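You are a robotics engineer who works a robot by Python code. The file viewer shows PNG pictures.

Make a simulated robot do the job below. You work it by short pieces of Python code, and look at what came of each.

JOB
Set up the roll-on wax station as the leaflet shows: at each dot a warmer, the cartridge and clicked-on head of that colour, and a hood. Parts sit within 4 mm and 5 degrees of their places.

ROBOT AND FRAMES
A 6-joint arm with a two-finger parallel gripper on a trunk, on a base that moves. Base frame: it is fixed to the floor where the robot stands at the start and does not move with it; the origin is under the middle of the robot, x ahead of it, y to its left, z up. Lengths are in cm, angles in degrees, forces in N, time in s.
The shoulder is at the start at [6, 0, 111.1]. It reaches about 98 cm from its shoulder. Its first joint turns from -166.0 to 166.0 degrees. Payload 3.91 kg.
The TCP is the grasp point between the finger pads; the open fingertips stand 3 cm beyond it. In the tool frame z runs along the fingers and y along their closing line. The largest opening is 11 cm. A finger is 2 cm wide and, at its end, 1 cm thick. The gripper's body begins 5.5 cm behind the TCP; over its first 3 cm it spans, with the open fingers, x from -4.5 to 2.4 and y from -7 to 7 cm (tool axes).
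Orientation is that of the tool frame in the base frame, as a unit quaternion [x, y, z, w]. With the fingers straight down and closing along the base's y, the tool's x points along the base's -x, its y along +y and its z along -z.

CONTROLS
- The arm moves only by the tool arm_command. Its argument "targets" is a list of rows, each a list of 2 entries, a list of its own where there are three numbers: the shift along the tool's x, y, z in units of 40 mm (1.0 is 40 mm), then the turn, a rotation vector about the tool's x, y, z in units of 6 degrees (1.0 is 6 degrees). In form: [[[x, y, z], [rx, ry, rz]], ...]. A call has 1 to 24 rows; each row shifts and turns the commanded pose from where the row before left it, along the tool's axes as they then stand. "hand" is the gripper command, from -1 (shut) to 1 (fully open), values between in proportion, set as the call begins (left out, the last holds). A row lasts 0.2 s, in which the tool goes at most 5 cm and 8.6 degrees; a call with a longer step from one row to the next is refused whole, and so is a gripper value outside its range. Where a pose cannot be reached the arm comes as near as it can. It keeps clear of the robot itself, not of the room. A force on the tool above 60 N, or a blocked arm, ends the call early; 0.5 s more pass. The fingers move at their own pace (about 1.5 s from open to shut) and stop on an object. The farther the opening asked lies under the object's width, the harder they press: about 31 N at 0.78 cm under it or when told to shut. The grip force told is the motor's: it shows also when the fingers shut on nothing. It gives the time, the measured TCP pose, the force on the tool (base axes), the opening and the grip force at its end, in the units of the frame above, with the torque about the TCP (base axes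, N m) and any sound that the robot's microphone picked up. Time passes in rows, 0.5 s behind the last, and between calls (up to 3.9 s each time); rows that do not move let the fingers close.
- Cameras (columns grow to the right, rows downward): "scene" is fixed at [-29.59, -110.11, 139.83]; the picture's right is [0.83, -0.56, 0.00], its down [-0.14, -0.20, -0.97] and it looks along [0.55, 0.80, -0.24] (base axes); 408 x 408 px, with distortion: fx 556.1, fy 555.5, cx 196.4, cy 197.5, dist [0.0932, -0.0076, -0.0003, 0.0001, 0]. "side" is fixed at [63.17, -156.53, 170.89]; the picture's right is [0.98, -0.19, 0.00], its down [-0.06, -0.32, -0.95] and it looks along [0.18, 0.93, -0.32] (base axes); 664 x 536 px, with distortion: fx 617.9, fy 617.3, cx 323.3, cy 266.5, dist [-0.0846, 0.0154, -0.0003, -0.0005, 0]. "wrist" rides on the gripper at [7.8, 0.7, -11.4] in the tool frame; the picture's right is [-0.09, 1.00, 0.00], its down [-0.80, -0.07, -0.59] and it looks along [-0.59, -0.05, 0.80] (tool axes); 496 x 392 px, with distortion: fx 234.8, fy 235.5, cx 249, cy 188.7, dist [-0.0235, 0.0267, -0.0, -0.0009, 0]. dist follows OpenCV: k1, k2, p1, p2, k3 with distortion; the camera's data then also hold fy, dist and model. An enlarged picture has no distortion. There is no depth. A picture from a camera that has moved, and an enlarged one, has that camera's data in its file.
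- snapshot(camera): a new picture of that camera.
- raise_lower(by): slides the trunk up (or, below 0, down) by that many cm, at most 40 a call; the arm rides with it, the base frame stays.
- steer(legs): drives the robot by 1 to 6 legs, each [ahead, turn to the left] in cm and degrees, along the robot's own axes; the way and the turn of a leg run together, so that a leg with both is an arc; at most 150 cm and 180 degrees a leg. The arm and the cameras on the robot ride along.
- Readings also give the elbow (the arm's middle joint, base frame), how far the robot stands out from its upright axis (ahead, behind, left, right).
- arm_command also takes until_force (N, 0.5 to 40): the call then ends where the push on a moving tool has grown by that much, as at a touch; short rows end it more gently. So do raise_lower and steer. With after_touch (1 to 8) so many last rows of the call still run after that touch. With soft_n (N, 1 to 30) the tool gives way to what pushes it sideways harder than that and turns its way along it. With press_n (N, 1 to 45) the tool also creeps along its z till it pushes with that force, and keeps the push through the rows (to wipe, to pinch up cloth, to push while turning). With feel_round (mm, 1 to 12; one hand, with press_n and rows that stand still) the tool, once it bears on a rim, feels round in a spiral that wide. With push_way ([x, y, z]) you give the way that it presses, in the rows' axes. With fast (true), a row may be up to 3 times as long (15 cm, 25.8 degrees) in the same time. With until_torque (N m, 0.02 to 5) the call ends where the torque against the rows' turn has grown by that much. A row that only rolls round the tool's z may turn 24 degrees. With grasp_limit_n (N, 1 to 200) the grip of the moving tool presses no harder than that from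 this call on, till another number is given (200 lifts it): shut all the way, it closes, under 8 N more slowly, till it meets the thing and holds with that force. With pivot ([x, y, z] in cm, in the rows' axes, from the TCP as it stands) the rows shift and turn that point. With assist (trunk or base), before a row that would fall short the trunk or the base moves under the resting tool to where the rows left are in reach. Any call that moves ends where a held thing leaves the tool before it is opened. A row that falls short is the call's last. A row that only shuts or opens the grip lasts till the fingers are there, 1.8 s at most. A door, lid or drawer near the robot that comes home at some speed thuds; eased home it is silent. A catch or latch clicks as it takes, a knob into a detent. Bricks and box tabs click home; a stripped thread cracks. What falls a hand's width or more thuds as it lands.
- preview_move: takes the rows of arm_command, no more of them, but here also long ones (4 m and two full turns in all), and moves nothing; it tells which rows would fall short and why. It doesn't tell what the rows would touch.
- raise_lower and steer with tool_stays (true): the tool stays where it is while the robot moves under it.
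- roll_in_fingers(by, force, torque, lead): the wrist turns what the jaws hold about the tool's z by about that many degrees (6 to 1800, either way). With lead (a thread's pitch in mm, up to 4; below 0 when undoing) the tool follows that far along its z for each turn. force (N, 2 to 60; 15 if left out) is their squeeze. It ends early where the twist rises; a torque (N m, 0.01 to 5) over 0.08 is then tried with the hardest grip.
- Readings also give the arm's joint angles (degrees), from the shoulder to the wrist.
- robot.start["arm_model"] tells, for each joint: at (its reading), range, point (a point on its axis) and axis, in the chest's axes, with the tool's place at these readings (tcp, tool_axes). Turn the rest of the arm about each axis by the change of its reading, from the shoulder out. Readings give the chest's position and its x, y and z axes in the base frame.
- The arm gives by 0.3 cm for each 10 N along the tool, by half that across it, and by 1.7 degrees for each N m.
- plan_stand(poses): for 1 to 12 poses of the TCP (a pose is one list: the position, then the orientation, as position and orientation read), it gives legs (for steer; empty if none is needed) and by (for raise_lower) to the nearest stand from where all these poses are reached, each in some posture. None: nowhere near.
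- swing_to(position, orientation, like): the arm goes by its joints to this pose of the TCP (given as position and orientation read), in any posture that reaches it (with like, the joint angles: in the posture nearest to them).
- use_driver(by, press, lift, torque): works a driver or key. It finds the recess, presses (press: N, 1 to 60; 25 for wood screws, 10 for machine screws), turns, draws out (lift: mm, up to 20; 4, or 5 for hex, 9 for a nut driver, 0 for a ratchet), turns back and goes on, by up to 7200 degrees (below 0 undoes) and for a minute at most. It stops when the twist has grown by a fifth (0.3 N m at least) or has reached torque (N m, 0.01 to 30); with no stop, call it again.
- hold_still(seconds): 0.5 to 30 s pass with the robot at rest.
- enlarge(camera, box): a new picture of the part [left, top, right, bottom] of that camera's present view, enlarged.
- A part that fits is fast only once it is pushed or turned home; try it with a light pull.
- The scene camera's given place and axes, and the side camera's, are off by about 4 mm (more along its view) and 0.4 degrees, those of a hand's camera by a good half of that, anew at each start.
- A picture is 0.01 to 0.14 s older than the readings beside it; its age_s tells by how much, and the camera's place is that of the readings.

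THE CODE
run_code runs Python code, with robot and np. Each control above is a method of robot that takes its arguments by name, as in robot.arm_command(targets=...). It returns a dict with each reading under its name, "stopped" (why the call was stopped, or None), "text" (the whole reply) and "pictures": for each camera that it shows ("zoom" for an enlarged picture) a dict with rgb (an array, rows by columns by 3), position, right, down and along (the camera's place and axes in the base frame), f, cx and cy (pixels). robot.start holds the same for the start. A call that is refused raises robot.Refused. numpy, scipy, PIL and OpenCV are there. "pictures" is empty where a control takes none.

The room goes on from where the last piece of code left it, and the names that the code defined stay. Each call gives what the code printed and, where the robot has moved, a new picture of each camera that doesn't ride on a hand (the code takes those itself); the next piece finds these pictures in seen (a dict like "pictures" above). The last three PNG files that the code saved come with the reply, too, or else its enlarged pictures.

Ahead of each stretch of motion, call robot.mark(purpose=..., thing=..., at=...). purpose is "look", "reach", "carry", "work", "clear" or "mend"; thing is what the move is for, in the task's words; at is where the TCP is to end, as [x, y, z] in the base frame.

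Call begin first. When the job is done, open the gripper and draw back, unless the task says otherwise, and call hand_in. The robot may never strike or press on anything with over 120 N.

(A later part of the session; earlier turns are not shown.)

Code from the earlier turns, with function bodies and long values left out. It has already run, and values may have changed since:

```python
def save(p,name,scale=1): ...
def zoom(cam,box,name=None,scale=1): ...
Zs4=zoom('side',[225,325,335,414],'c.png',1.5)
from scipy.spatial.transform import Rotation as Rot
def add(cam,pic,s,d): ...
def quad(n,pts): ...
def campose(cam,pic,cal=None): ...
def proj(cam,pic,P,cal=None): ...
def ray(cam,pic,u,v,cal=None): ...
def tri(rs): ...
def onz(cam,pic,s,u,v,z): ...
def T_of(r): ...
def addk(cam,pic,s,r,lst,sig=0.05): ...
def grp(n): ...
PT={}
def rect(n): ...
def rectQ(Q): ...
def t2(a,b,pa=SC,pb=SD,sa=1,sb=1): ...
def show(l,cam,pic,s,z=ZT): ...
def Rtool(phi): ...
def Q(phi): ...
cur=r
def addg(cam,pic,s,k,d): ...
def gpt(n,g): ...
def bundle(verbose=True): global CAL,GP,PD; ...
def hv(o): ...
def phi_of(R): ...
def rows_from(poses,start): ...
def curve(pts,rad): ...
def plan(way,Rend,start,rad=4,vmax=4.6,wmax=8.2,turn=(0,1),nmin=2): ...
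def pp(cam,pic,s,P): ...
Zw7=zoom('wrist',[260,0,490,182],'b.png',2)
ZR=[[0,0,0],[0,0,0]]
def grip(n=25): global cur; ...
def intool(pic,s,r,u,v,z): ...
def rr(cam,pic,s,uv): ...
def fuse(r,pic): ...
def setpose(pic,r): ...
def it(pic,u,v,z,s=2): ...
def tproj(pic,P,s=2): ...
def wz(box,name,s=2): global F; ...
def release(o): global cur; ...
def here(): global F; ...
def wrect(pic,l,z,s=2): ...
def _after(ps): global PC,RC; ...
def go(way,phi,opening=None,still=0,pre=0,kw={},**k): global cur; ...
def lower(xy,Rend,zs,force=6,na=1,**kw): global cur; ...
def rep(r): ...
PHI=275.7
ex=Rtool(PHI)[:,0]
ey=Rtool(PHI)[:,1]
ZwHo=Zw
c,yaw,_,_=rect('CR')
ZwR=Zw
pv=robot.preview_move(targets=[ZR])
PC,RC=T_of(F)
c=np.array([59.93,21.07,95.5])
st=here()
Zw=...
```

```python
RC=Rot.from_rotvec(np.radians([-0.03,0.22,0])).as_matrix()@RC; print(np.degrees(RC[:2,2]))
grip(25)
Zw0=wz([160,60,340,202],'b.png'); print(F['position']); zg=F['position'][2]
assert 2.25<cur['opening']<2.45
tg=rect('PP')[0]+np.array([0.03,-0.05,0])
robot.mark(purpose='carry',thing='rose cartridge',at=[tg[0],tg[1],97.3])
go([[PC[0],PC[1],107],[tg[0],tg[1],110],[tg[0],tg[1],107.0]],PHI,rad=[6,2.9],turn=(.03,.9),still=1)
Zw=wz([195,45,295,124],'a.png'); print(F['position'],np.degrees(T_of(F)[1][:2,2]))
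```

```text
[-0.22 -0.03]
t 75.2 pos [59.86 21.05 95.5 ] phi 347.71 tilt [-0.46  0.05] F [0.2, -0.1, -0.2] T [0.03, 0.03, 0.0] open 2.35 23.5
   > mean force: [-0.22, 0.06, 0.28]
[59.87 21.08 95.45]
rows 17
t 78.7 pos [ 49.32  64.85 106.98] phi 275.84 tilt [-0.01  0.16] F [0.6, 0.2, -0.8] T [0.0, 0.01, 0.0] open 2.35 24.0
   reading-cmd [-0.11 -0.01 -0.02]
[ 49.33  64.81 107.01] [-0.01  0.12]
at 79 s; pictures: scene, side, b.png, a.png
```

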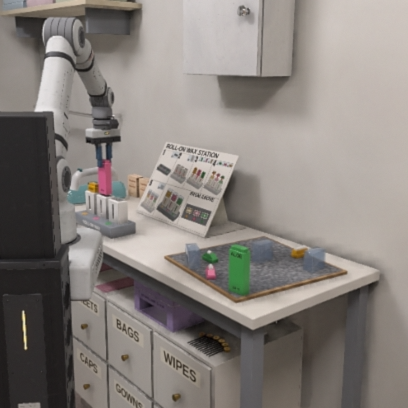

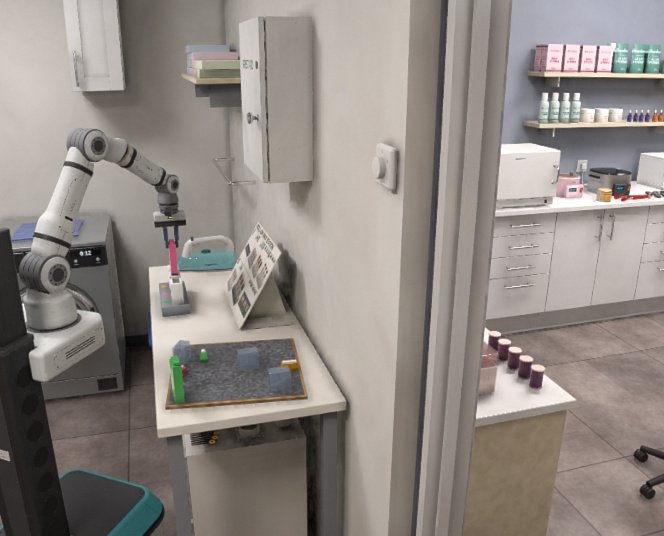

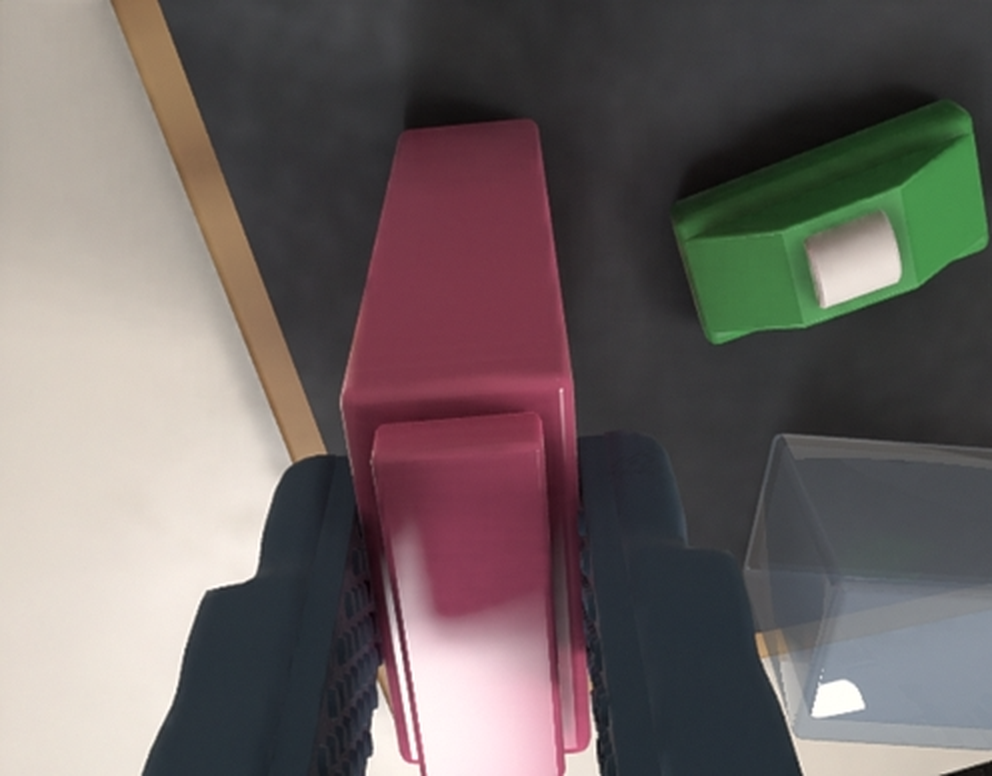

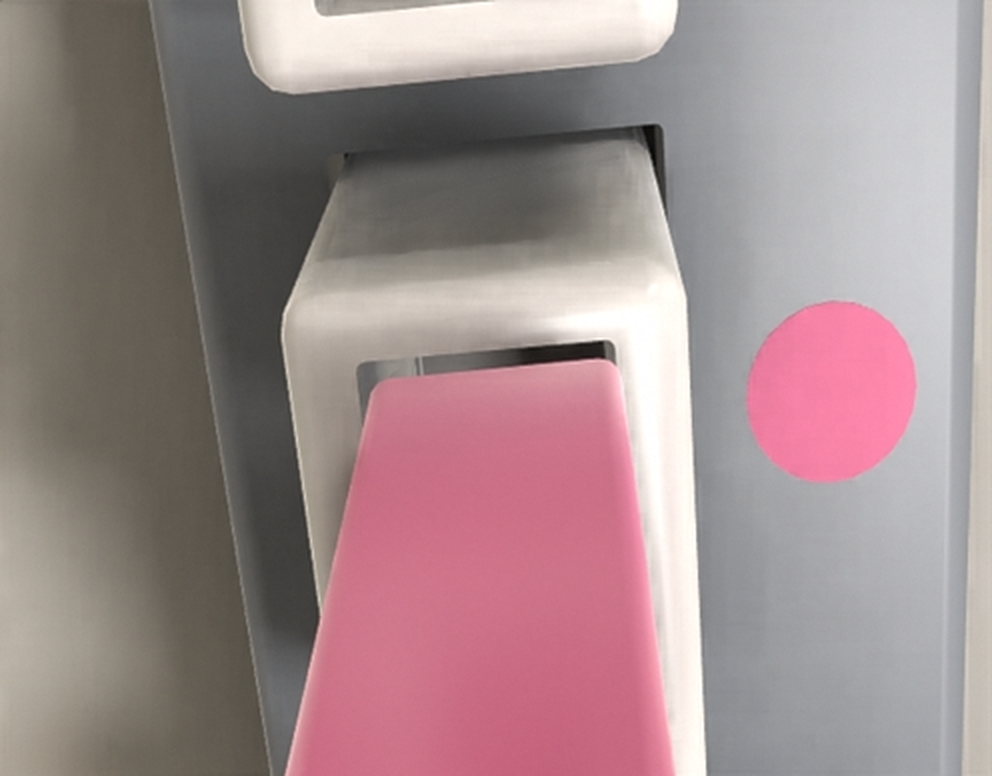

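```python
zt=F['position'][2]-93.93; zb=zg-83.22
a,b=it(Zw,356,364,zt),it(Zw,615,339,zt); wa,wb=it(Zw,372,380,zb),it(Zw,617,358,zb); print(a,b,wa,wb)
dx=(a[0]+b[0])/2-0.08-((wa[0]+wb[0])/2); dy=(a[1]+b[1])/2-(wa[1]+wb[1])/2; print(dx,dy)
assert abs(dx)<.25 and abs(dy)<.25
tg=PC+ex*dx+ey*dy
lower(tg,275.5,[106.85,106.65,106.45,106.2,105.85,104,102,100,98.3,97.9,97.6,97.4,97.25,97.1,96.95,96.8,96.65,96.5],force=6)
Zc=zoom('scene',[70,162,138,230],'c.png',2.4)
```

```text
[ 2.48 -1.38 13.08] [ 2.49  1.16 13.08] [ 2.5  -1.17 12.23] [ 2.5   1.15 12.23]
-0.09808720714210128 -0.10184726929761345
t 84.7 pos [49.29 65.06 97.19] phi 276.00 tilt [-0.01  0.16] F [-0.3, -0.1, 1.2] T [0.02, 0.02, -0.01] open 2.35 23.8
   > stopped in row 16: the force on the tool changed by as much as was asked; the commanded pose now lies on the row's line, as far along as the tool got
   !! stopped
   reading-cmd [-0.23  0.09  0.  ]
at 85 s; pictures: scene, side, c.png
```

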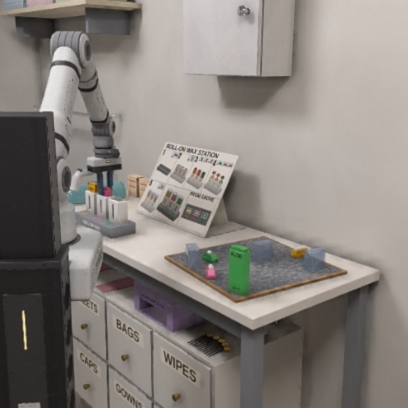

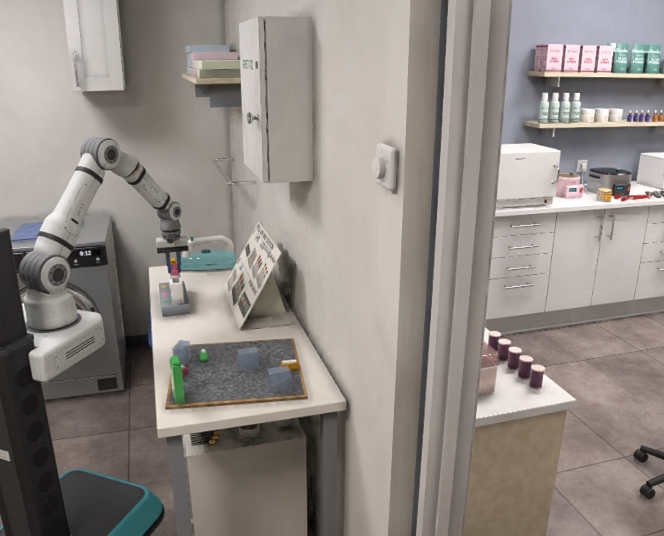

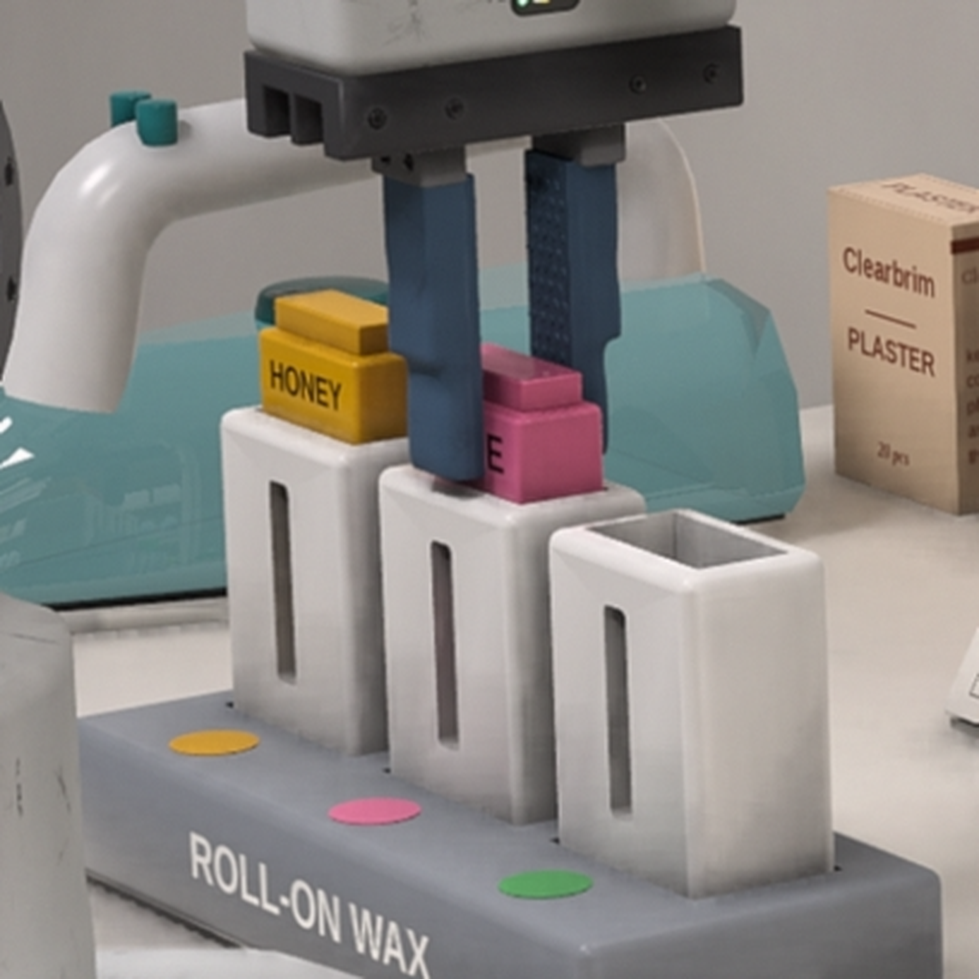

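```python
PC=PC+np.array([-0.1,0.02,0]); RC=Rtool(275.7)
def go(way,phi,opening=None,still=0,pre=0,kw={},**k):
    global cur
    start=(PC,RC); Rend=Rtool(phi) if np.isscalar(phi) else phi
    ps=plan(way,Rend,start,**k)
    rows=[ZR]*pre+rows_from(ps,start)+[ZR]*still
    pv=robot.preview_move(targets=rows_from(ps[-24:] if len(ps)<=24 else ps[(len(ps)+1)%2::2],start))['text']
    assert pv.startswith('every row'),pv
    a=dict(kw)
    if opening is not None: a['hand']=hv(opening)
    print('rows',len(rows))
    while rows:
        cur=robot.arm_command(targets=rows[:24],**a); rows=rows[24:]; rep(cur)
        if cur['stopped']: break
    _after(ps)
    if (cur['stopped'] and 'until_force' not in a) or 'out of reach' in cur['text']: raise RuntimeError('stopped')
robot.mark(purpose='clear',thing='rose cartridge',at=PC.tolist())
release(4.6)
c,yaw,_,_=rect('CA'); print(yaw)
robot.mark(purpose='reach',thing='aloe cartridge',at=[c[0],c[1],95.5])
go([[PC[0],PC[1],104],[c[0],c[1],102.5],[c[0],c[1],99.4]],281.2,rad=[3.3,3],turn=(.08,.94))
Zw=wz([160,60,340,202],'a.png'); print(pp('wrist',Zw,2,[PT['CA%d'%i] for i in range(4)]))
```

```text
t 85.4 pos [49.3  65.08 97.16] phi 276.00 tilt [-0.01  0.16] F [-0.2, -1.2, 1.3] T [-0.02, 0.02, -0.02] open 4.63 0.0
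   > mean force: [0.05, -0.18, 0.57]
101.2
rows 21
t 90.0 pos [51.92 -7.52 99.41] phi 281.44 tilt [-0.27  0.22] F [0.6, 1.1, -0.2] T [-0.03, 0.0, 0.0] open 4.63 0.1
   reading-cmd [-0.13 -0.17  0.01]
[[540.0, 597.0], [425.0, 602.0], [382.0, 310.0], [519.0, 305.0]]
at 90 s; pictures: scene, side, a.png
```

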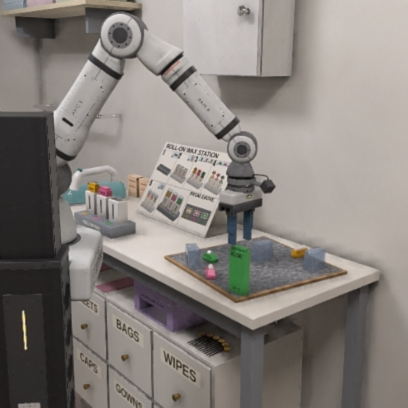

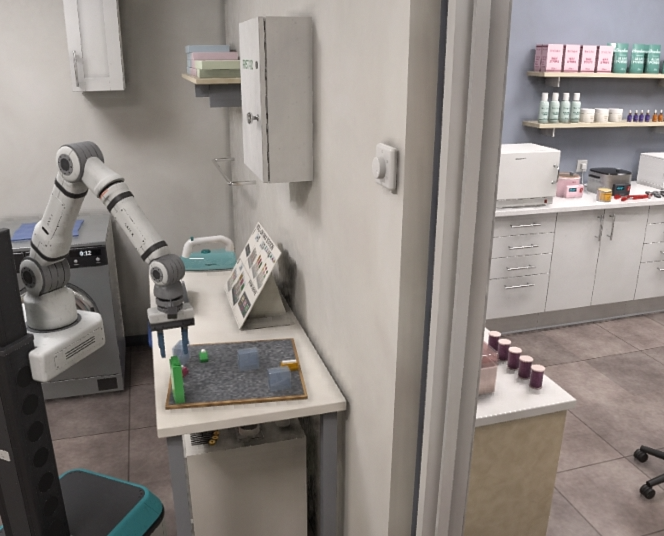

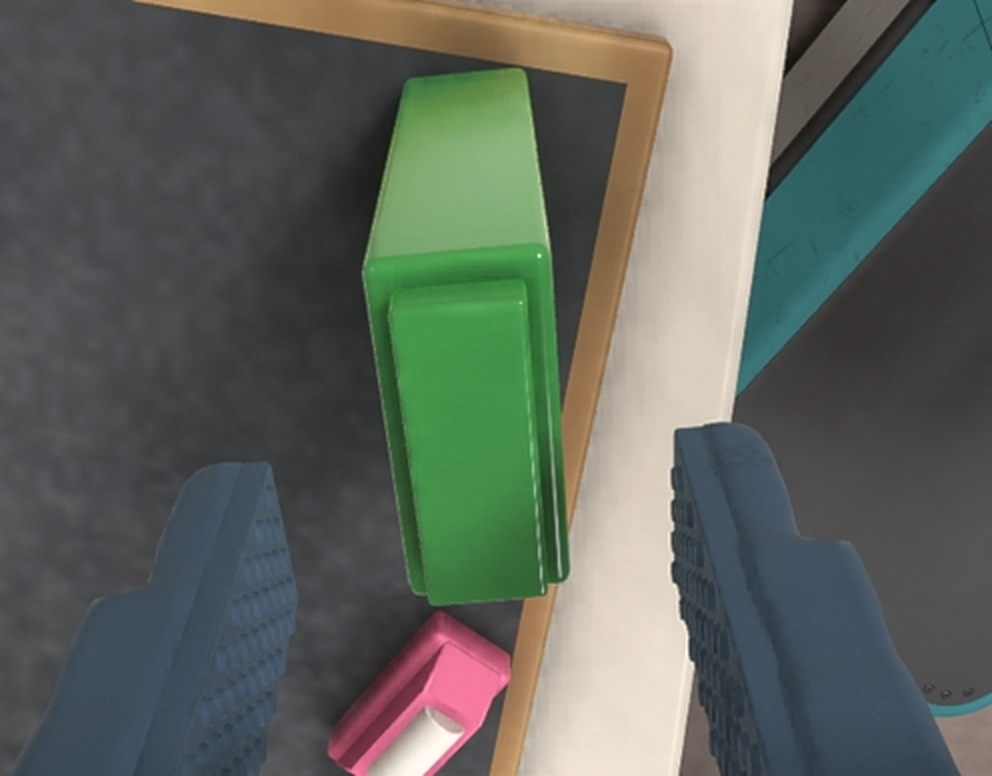

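```python
ZwA=Zw
c,yaw,_,_=wrect(Zw,[(547,597),(429,606),(388,307),(527,296)],94.92); print(c,yaw,F['position'],np.degrees(T_of(F)[1][:2,2]),phi_of(T_of(F)[1]))
PC=np.r_[F['position'][:2],PC[2]]
robot.mark(purpose='reach',thing='aloe cartridge',at=[c[0],c[1],95.55])
go([[c[0],c[1],95.55]],yaw+180,nmin=4,turn=(0,.6))
grip(25)
Zw0=wz([160,60,340,202],'b.png'); print(F['position']); zg=F['position'][2]
assert 2.25<cur['opening']<2.45
tg=rect('PG')[0]+np.array([0.03,-0.03,0])
robot.mark(purpose='carry',thing='aloe cartridge',at=[tg[0],tg[1],97.3])
go([[PC[0],PC[1],108],[tg[0],tg[1],110],[tg[0],tg[1],107.0]],275.5,rad=[5,2.9],turn=(.1,.9),still=1)
Zw=wz([195,45,295,124],'a.png'); print(F['position'],np.degrees(T_of(F)[1][:2,2]))
```

```text
[51.97 -7.38 94.92] 101.4 [51.93 -7.38 99.38] [-0.28  0.22] 281.43301915853675
rows 4
t 91.3 pos [51.97 -7.36 95.58] phi 281.44 tilt [-0.27  0.22] F [0.3, 0.5, 0.0] T [-0.05, 0.0, -0.02] open 4.63 0.0
   reading-cmd [-0.    0.02  0.03]
t 92.4 pos [51.96 -7.39 95.54] phi 281.44 tilt [-0.27  0.22] F [-1.7, -0.3, -0.1] T [-0.01, -0.02, 0.0] open 2.31 24.0
   > mean force: [0.22, 0.02, -0.2]
[51.96 -7.36 95.5 ]
rows 21
t 97.1 pos [ 50.18  56.97 107.05] phi 275.84 tilt [ 0. -0.] F [1.1, 0.7, -1.4] T [-0.01, -0.02, 0.0] open 2.31 23.7
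   reading-cmd [-0.04  0.07  0.05]
[ 50.24  56.96 107.03] [-0.04 -0.09]
at 97 s; pictures: scene, side, b.png, a.png
```

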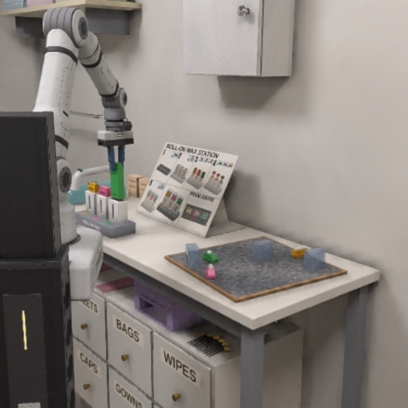

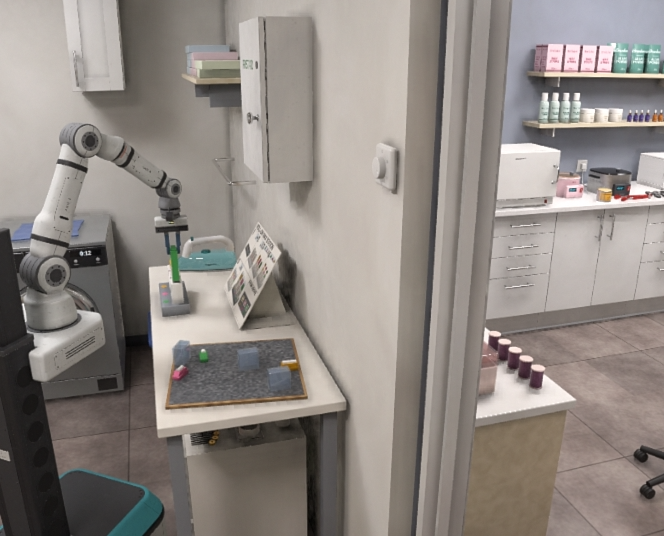

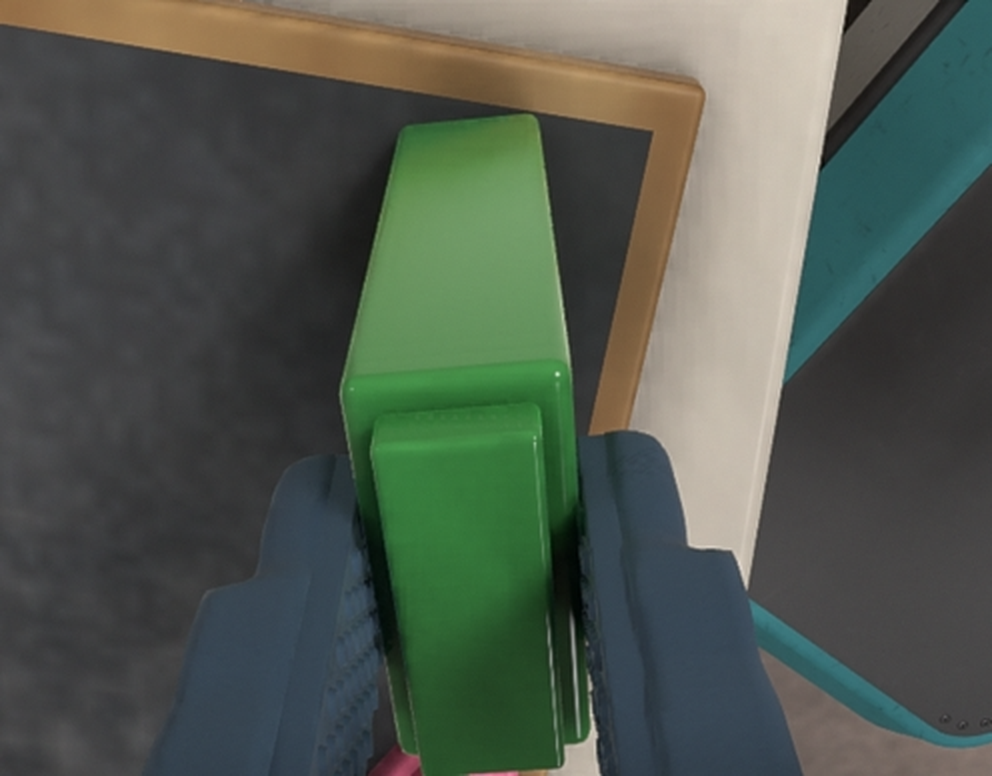

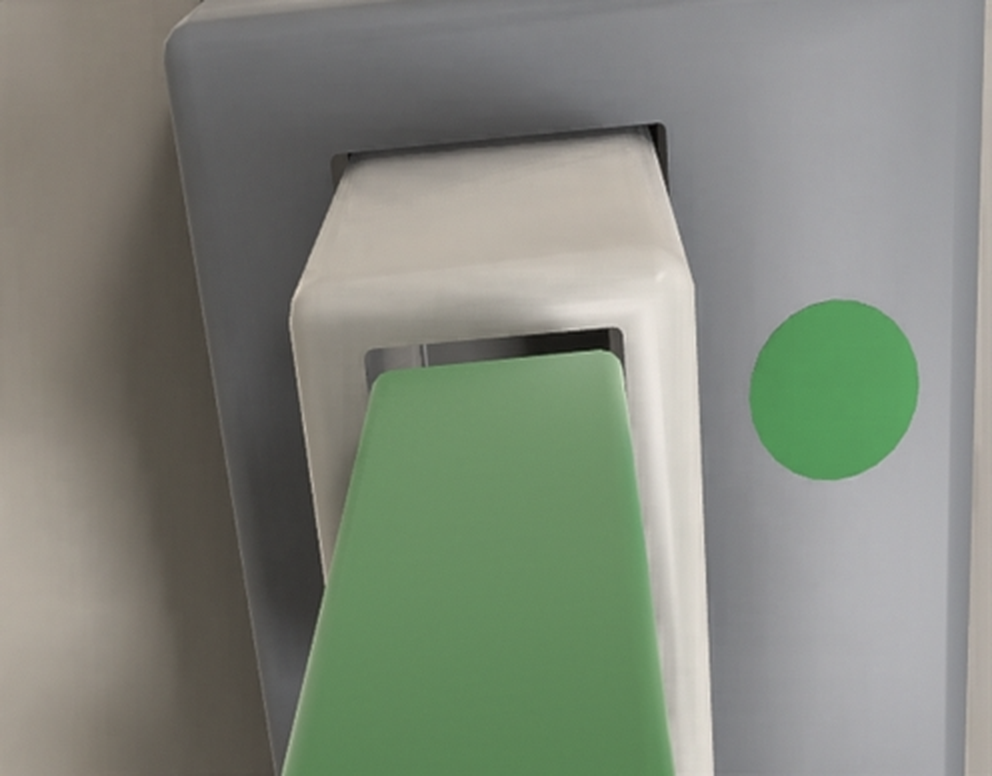

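```python
zt=F['position'][2]-93.93; zb=zg-83.22
a,b=it(Zw,364,350,zt),it(Zw,623,326,zt); wa,wb=it(Zw,374,372,zb),it(Zw,619,349,zb); print(a,b,wa,wb)
dx=(a[0]+b[0])/2-0.08-((wa[0]+wb[0])/2); dy=(a[1]+b[1])/2-(wa[1]+wb[1])/2; print(dx,dy)
assert abs(dx)<.25 and abs(dy)<.25
tg=PC+ex*dx+ey*dy
lower(tg,275.5,[106.85,106.65,106.45,106.2,105.85,104,102,100,98.3,97.9,97.6,97.4,97.25,97.1,96.95,96.8,96.65,96.5],force=6)
Zc11=zoom('scene',[265,225,333,293],'a.png',2.4)
Zc12=zoom('scene',[172,228,240,296],'b.png',2.4)
Zs11=zoom('side',[160,325,270,414],'c.png',1.5)
```

```text
[ 2.59 -1.29 13.1 ] [ 2.59  1.24 13.1 ] [ 2.56 -1.15 12.28] [ 2.56  1.18 12.28]
-0.049686437321862176 -0.037107557428674554
t 103.0 pos [50.25 57.07 97.35] phi 276.00 tilt [-0.09  0.08] F [0.3, 0.0, 2.9] T [0.03, -0.01, 0.0] open 2.31 24.0
   > stopped in row 16: the force on the tool changed by as much as was asked; the commanded pose now lies on the row's line, as far along as the tool got
   !! stopped
   reading-cmd [-0.01  0.11  0.  ]
at 103 s; pictures: scene, side, a.png, b.png, c.png
```

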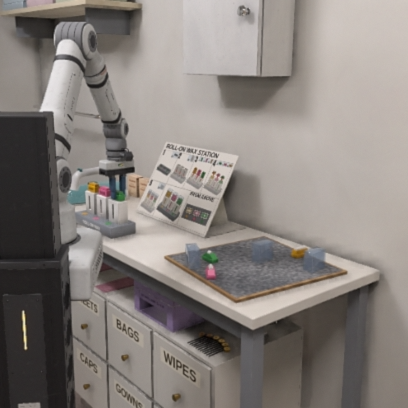

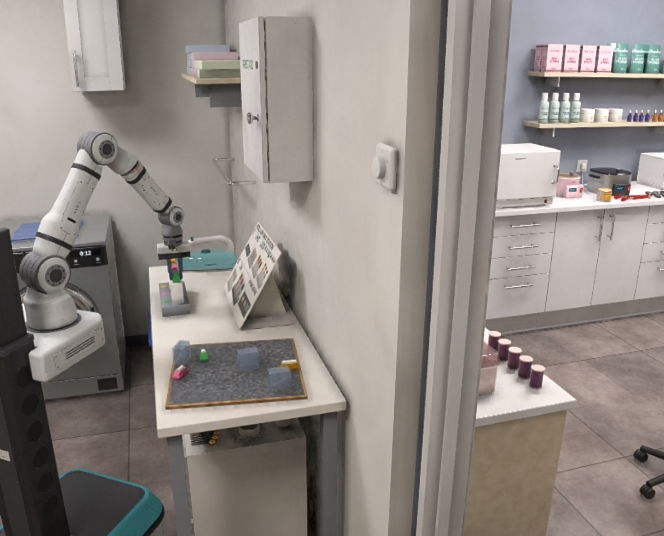

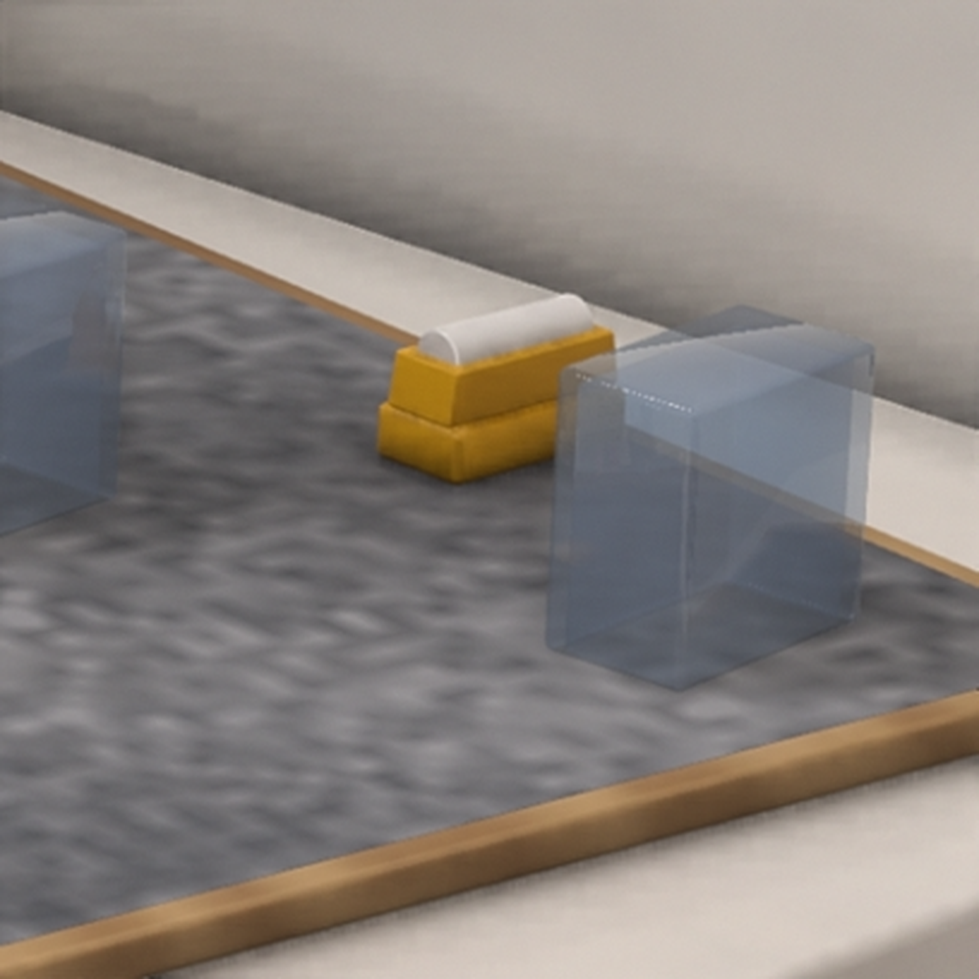

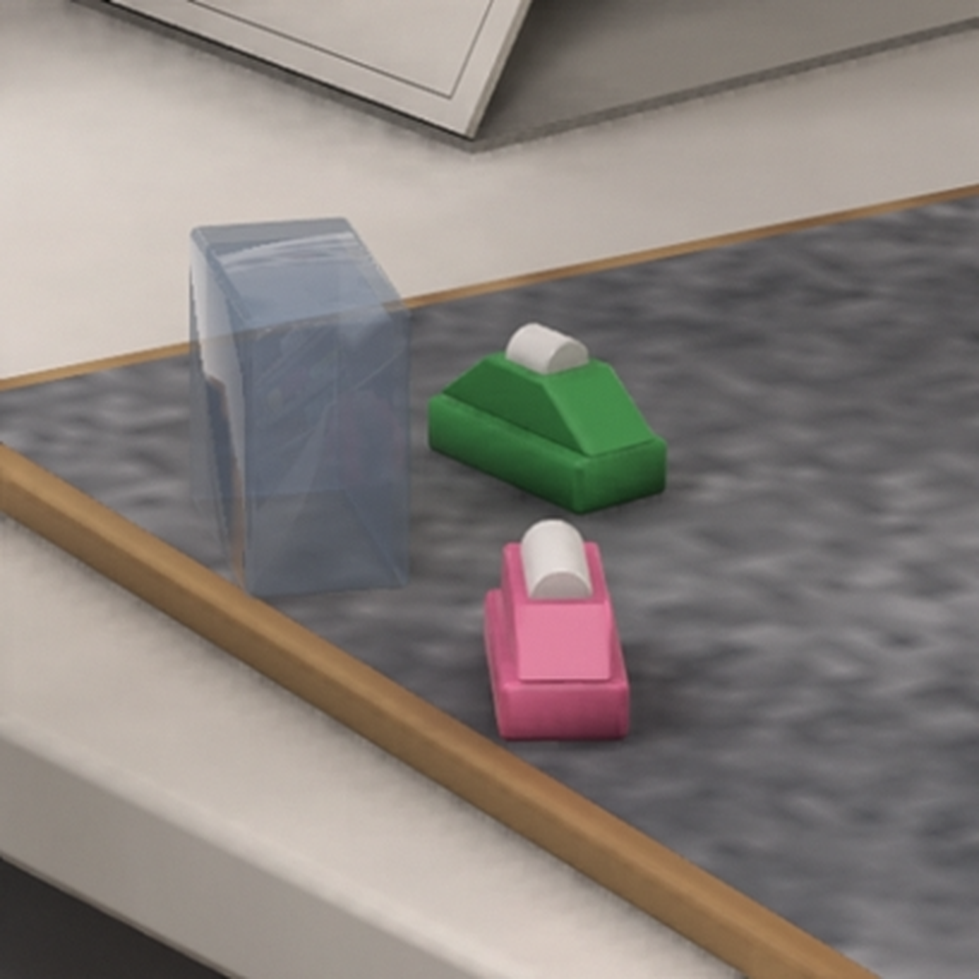

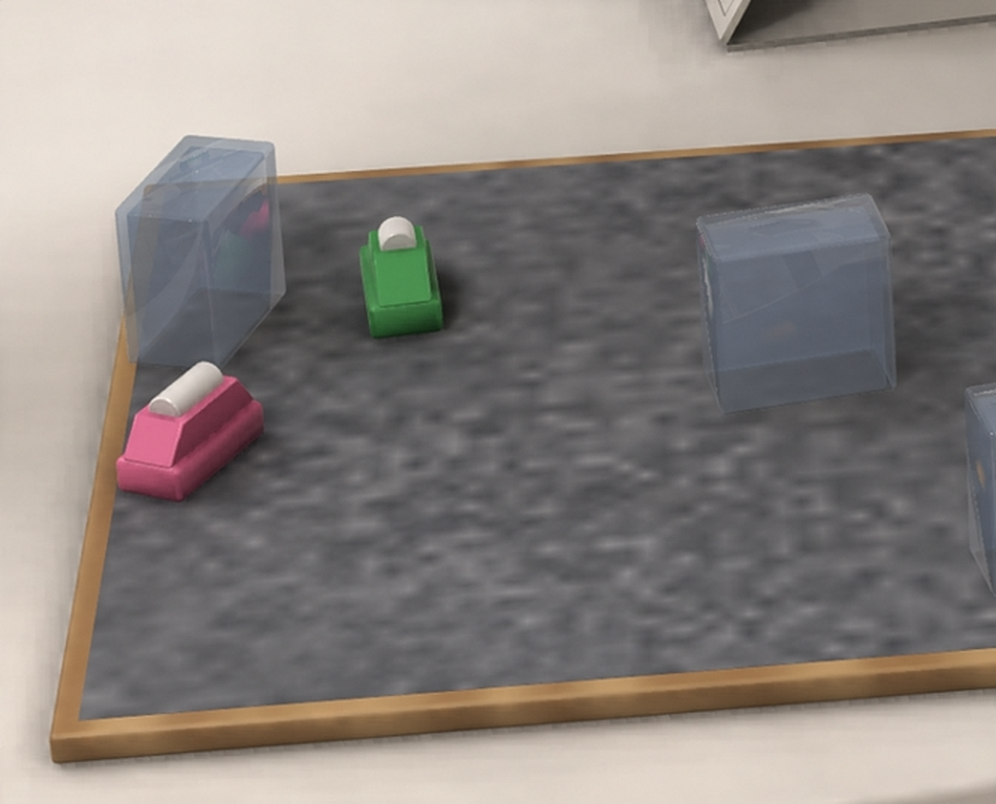

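```python
def tt(*l):
    P,e=tri([rr(cam,pic,s,uv) for cam,pic,s,uv in l]); print(P,np.array(e)); return P
sc=lambda p,uv:('scene',p,2.4,uv); sd=lambda p,uv:('side',p,1.5,uv); wr=lambda p,uv:('wrist',p,2,uv)
print('yellow')
y0=tt(sc(Zc11,(398,349)),sd(Zs4,(510,330)))
y3=tt(sc(Zc11,(461,371)),sd(Zs4,(515,349)),wr(ZwHo,(631,600)))
y2=tt(sc(Zc11,(613,332)),sd(Zs4,(657,336)),wr(ZwHo,(623,750)))
y1=onz('wrist',ZwHo,2,695,748,y2[2]); print(y1)
HY=rectQ(np.array([y0,y1,y2,y3])); print(HY)
tt(sc(Zc11,(455,484)),wr(ZwHo,(612,542)))
print('green')
g3=tt(sc(Zc12,(545,375)),sd(Zs11,(373,253)),wr(ZwR,(863,207)))
g2=tt(sc(Zc12,(610,364)),sd(Zs11,(425,250)),wr(ZwR,(851,123)))
g0=tt(sc(Zc12,(490,355)),sd(Zs11,(369,232)),wr(ZwR,(773,237)))
a=tt(sc(Zc12,(578,465)),sd(Zs11,(368,310)),wr(ZwR,(920,182)))
b=tt(sc(Zc12,(579,514)),sd(Zs11,(372,337)))
c=tt(sc(Zc12,(428,398)),sd(Zs11,(359,247)),wr(ZwR,(693,253)))
d=tt(sc(Zc12,(666,440)),sd(Zs11,(442,303)),wr(ZwR,(909,68)))
HG=rectQ(np.array([c,c+d-a,d,a])); print(HG,(g0+g2)/2)
print('pink')
a=tt(sc(Zc12,(498,686)),sd(Zs11,(115,463)),wr(ZwA,(511,676)))
b=tt(sc(Zc12,(630,684)),sd(Zs11,(178,474)),wr(ZwA,(440,627)))
c=onz('side',Zs11,1.5,263,403,a[2]); d=onz('scene',Zc12,2.4,485,591,a[2]); print(c,d)
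tt(sc(Zc12,(628,738)),sd(Zs11,(179,502)))
p1=tt(sc(Zc12,(597,542)),sd(Zs11,(232,377)),wr(Zw7,(527,197))); p2=tt(sc(Zc12,(607,599)),sd(Zs11,(183,424)),wr(Zw7,(681,67))); p3=tt(sc(Zc12,(514,603)),sd(Zs11,(137,418)),wr(Zw7,(718,140)))
HP=rectQ(np.array([d,c,b,a])); print(HP,(p1+p3)/2)
```

```text
yellow
[81.36  4.37 85.37] [0.01 0.01]
[81.38  2.61 85.51] [0.1  0.09 0.06]
[85.97  2.79 85.4 ] [0.08 0.08 0.04]
[85.91  4.57 85.4 ]
(array([83.65,  3.58, 85.42]), 2.2, 4.57, 1.77)
[81.27  2.4  83.06] [0.04 0.04]
green
[58.19 14.1  85.48] [0.05 0.03 0.03]
[59.87 14.21 85.37] [0.05 0.02 0.06]
[58.05 15.92 85.4 ] [0.1  0.03 0.09]
[57.94 12.58 84.11] [0.04 0.04 0.02]
[57.98 12.52 83.1 ] [0.03 0.03]
[57.64 17.47 84.09] [0.06 0.03 0.04]
[60.29 12.73 84.1 ] [0.02 0.07 0.05]
(array([58.97, 15.1 , 84.09]), 93.5, 4.9, 2.36) [58.96 15.06 85.38]
pink
[49.92  3.73 84.06] [0.05 0.05 0.02]
[51.89  2.36 84.17] [0.01 0.06 0.07]
[54.52  6.78 84.06] [52.53  7.96 84.06]
[51.91  2.42 83.11] [0.02 0.02]
[53.74  6.17 85.39] [0.1  0.1  0.06]
[52.17  3.53 85.37] [0.05 0.06 0.05]
[50.66  4.36 85.32] [0.06 0.1  0.07]
(array([52.22,  5.21, 84.09]), 58.5, 5.06, 2.36) [52.2   5.26 85.36]
at 103 s; pictures: none, as the robot has not moved
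```

```python
RC=Rtool(275.7); PC=PC+np.array([0,0.06,0])
robot.mark(purpose='clear',thing='aloe cartridge',at=PC.tolist())
release(4.2)
c=HY[0]
robot.mark(purpose='reach',thing='yellow head',at=[c[0],c[1],86.35])
go([[PC[0],PC[1],104],[c[0],c[1],97],[c[0],c[1],90.5]],182.2,rad=[3.3,4],turn=(.06,.9))
Zw=wz([170,75,330,202],'a.png'); print(F['position'],pp('wrist',Zw,2,[y0,y1,y2,y3]))
Zs12=zoom('side',[125,235,235,324],'b.png',1.5)
Zc13=zoom('scene',[70,168,138,236],'c.png',2.4)
```

```text
t 103.7 pos [50.26 57.08 97.32] phi 276.00 tilt [ 0. -0.] F [0.5, 1.0, 0.4] T [0.0, -0.03, -0.03] open 4.23 0.1
   > mean force: [-0.02, -0.29, 0.31]
rows 20
t 108.2 pos [83.5   3.42 90.42] phi 181.95 tilt [0. 0.] F [-0.7, 0.4, -0.9] T [0.01, 0.0, 0.02] open 4.23 0.0
   reading-cmd [-0.15 -0.16 -0.08]
[83.49  3.49 90.39] [[545.0, 228.0], [570.0, 575.0], [434.0, 584.0], [387.0, 242.0]]
at 108 s; pictures: scene, side, a.png, b.png, c.png
```

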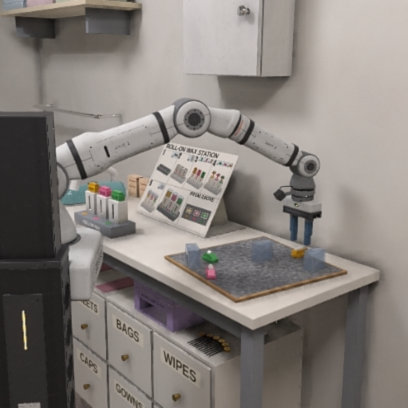

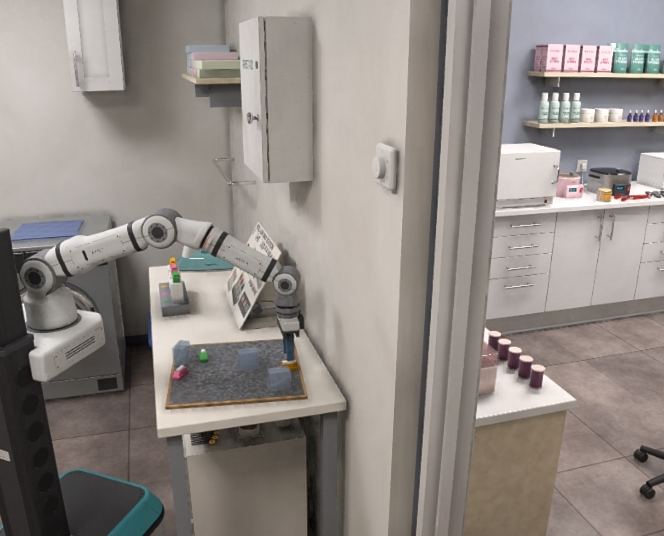

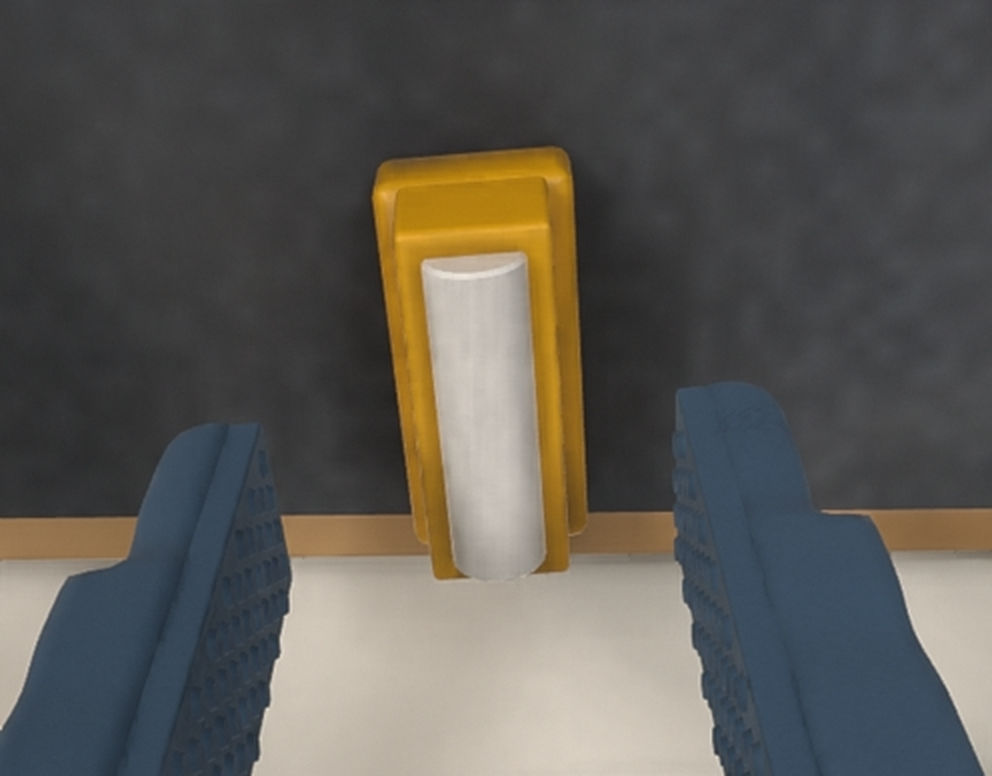

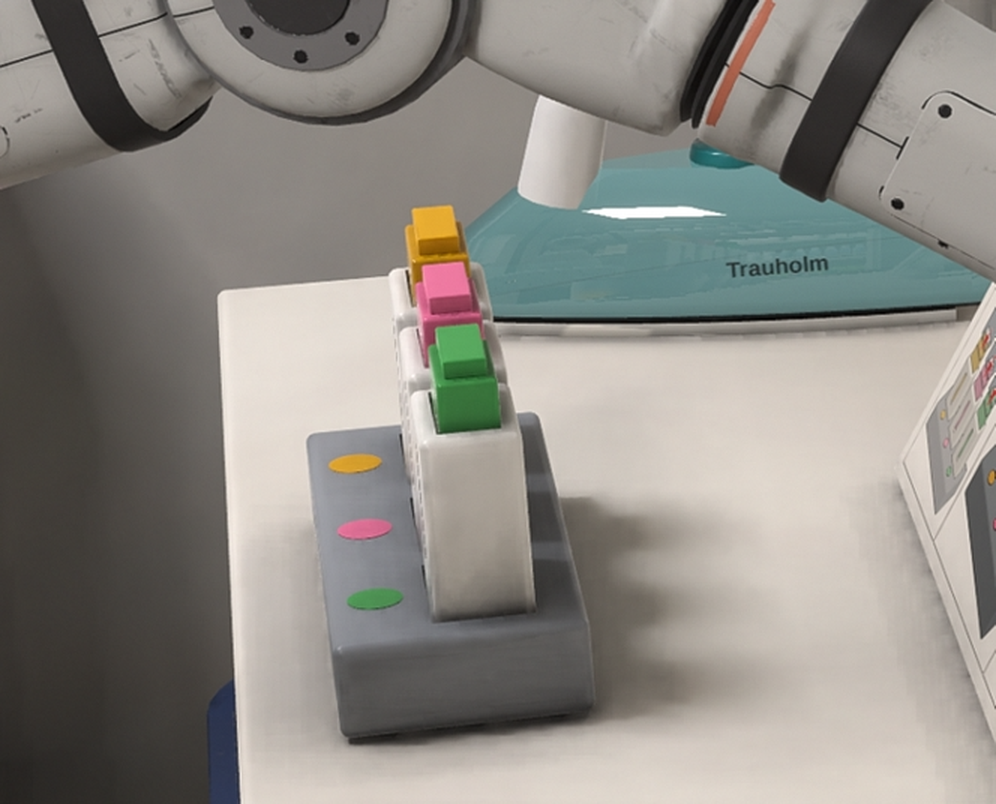

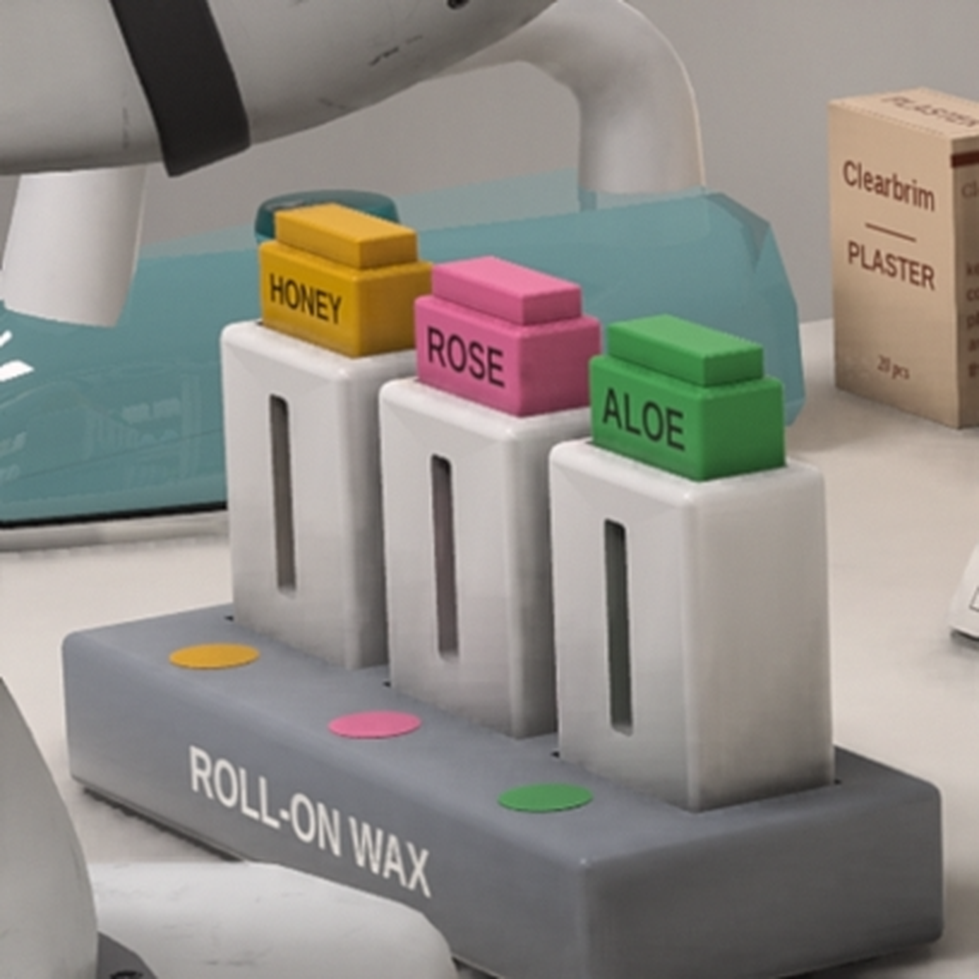

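```python
c,yaw,l,w_=wrect(Zw,[(551,224),(570,571),(435,580),(393,238)],85.4); print(c,yaw,l,w_)
print(wrect(Zw,[(574,170),(588,532),(416,544),(371,188)],84.1))
NK={}
for n,a,b in [('Y',[(272,209),(331,203),(417,232),(359,241)],[(411,209),(452,206),(458,235),(417,238)]),
              ('P',[(430,265),(490,256),(581,287),(521,297)],[(422,266),(465,263),(472,294),(429,297)]),
              ('G',[(606,324),(668,314),(763,347),(703,358)],[(436,328),(480,324),(487,358),(443,362)])]:
    Qt=np.array([t2(u,v,Zc13,Zs12,2.4,1.5)[0] for u,v in zip(a,b)]); NK[n]=rectQ(Qt); print(n,NK[n])
PC=np.array(F['position'])*0.8+PC*0.2
robot.mark(purpose='reach',thing='yellow head',at=[c[0],c[1],86.35])
go([[c[0],c[1],86.35]],yaw+180,nmin=5,turn=(0,.6))
grip(200)
Zw0=wz([170,75,330,202],'b.png'); print(F['position']); zg=F['position'][2]
Zc=zoom('scene',[265,215,333,283],'c.png',2.4)
```

```text
[83.61  3.62 85.4 ] 1.7 4.54 1.77
(array([83.62,  3.62, 84.1 ]), 1.5, 4.92, 2.41)
Y (array([48.64, 72.82, 96.77]), 96.1, 4.31, 1.71)
P (array([49.43, 65.06, 96.73]), 96.3, 4.24, 1.73)
G (array([50.28, 56.98, 96.73]), 95.9, 4.25, 1.72)
rows 5
t 109.6 pos [83.55  3.64 86.38] phi 181.60 tilt [0. 0.] F [0.9, -0.4, 0.8] T [0.0, -0.01, -0.01] open 4.23 0.1
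   reading-cmd [-0.06  0.02  0.03]
t 110.4 pos [83.55  3.63 86.39] phi 181.60 tilt [0. 0.] F [1.0, 0.0, -0.1] T [0.0, -0.02, 0.01] open 2.3 31.1
   > mean force: [0.06, 0.07, 0.01]
[83.64  3.62 86.29]
at 110 s; pictures: scene, side, b.png, c.png
```

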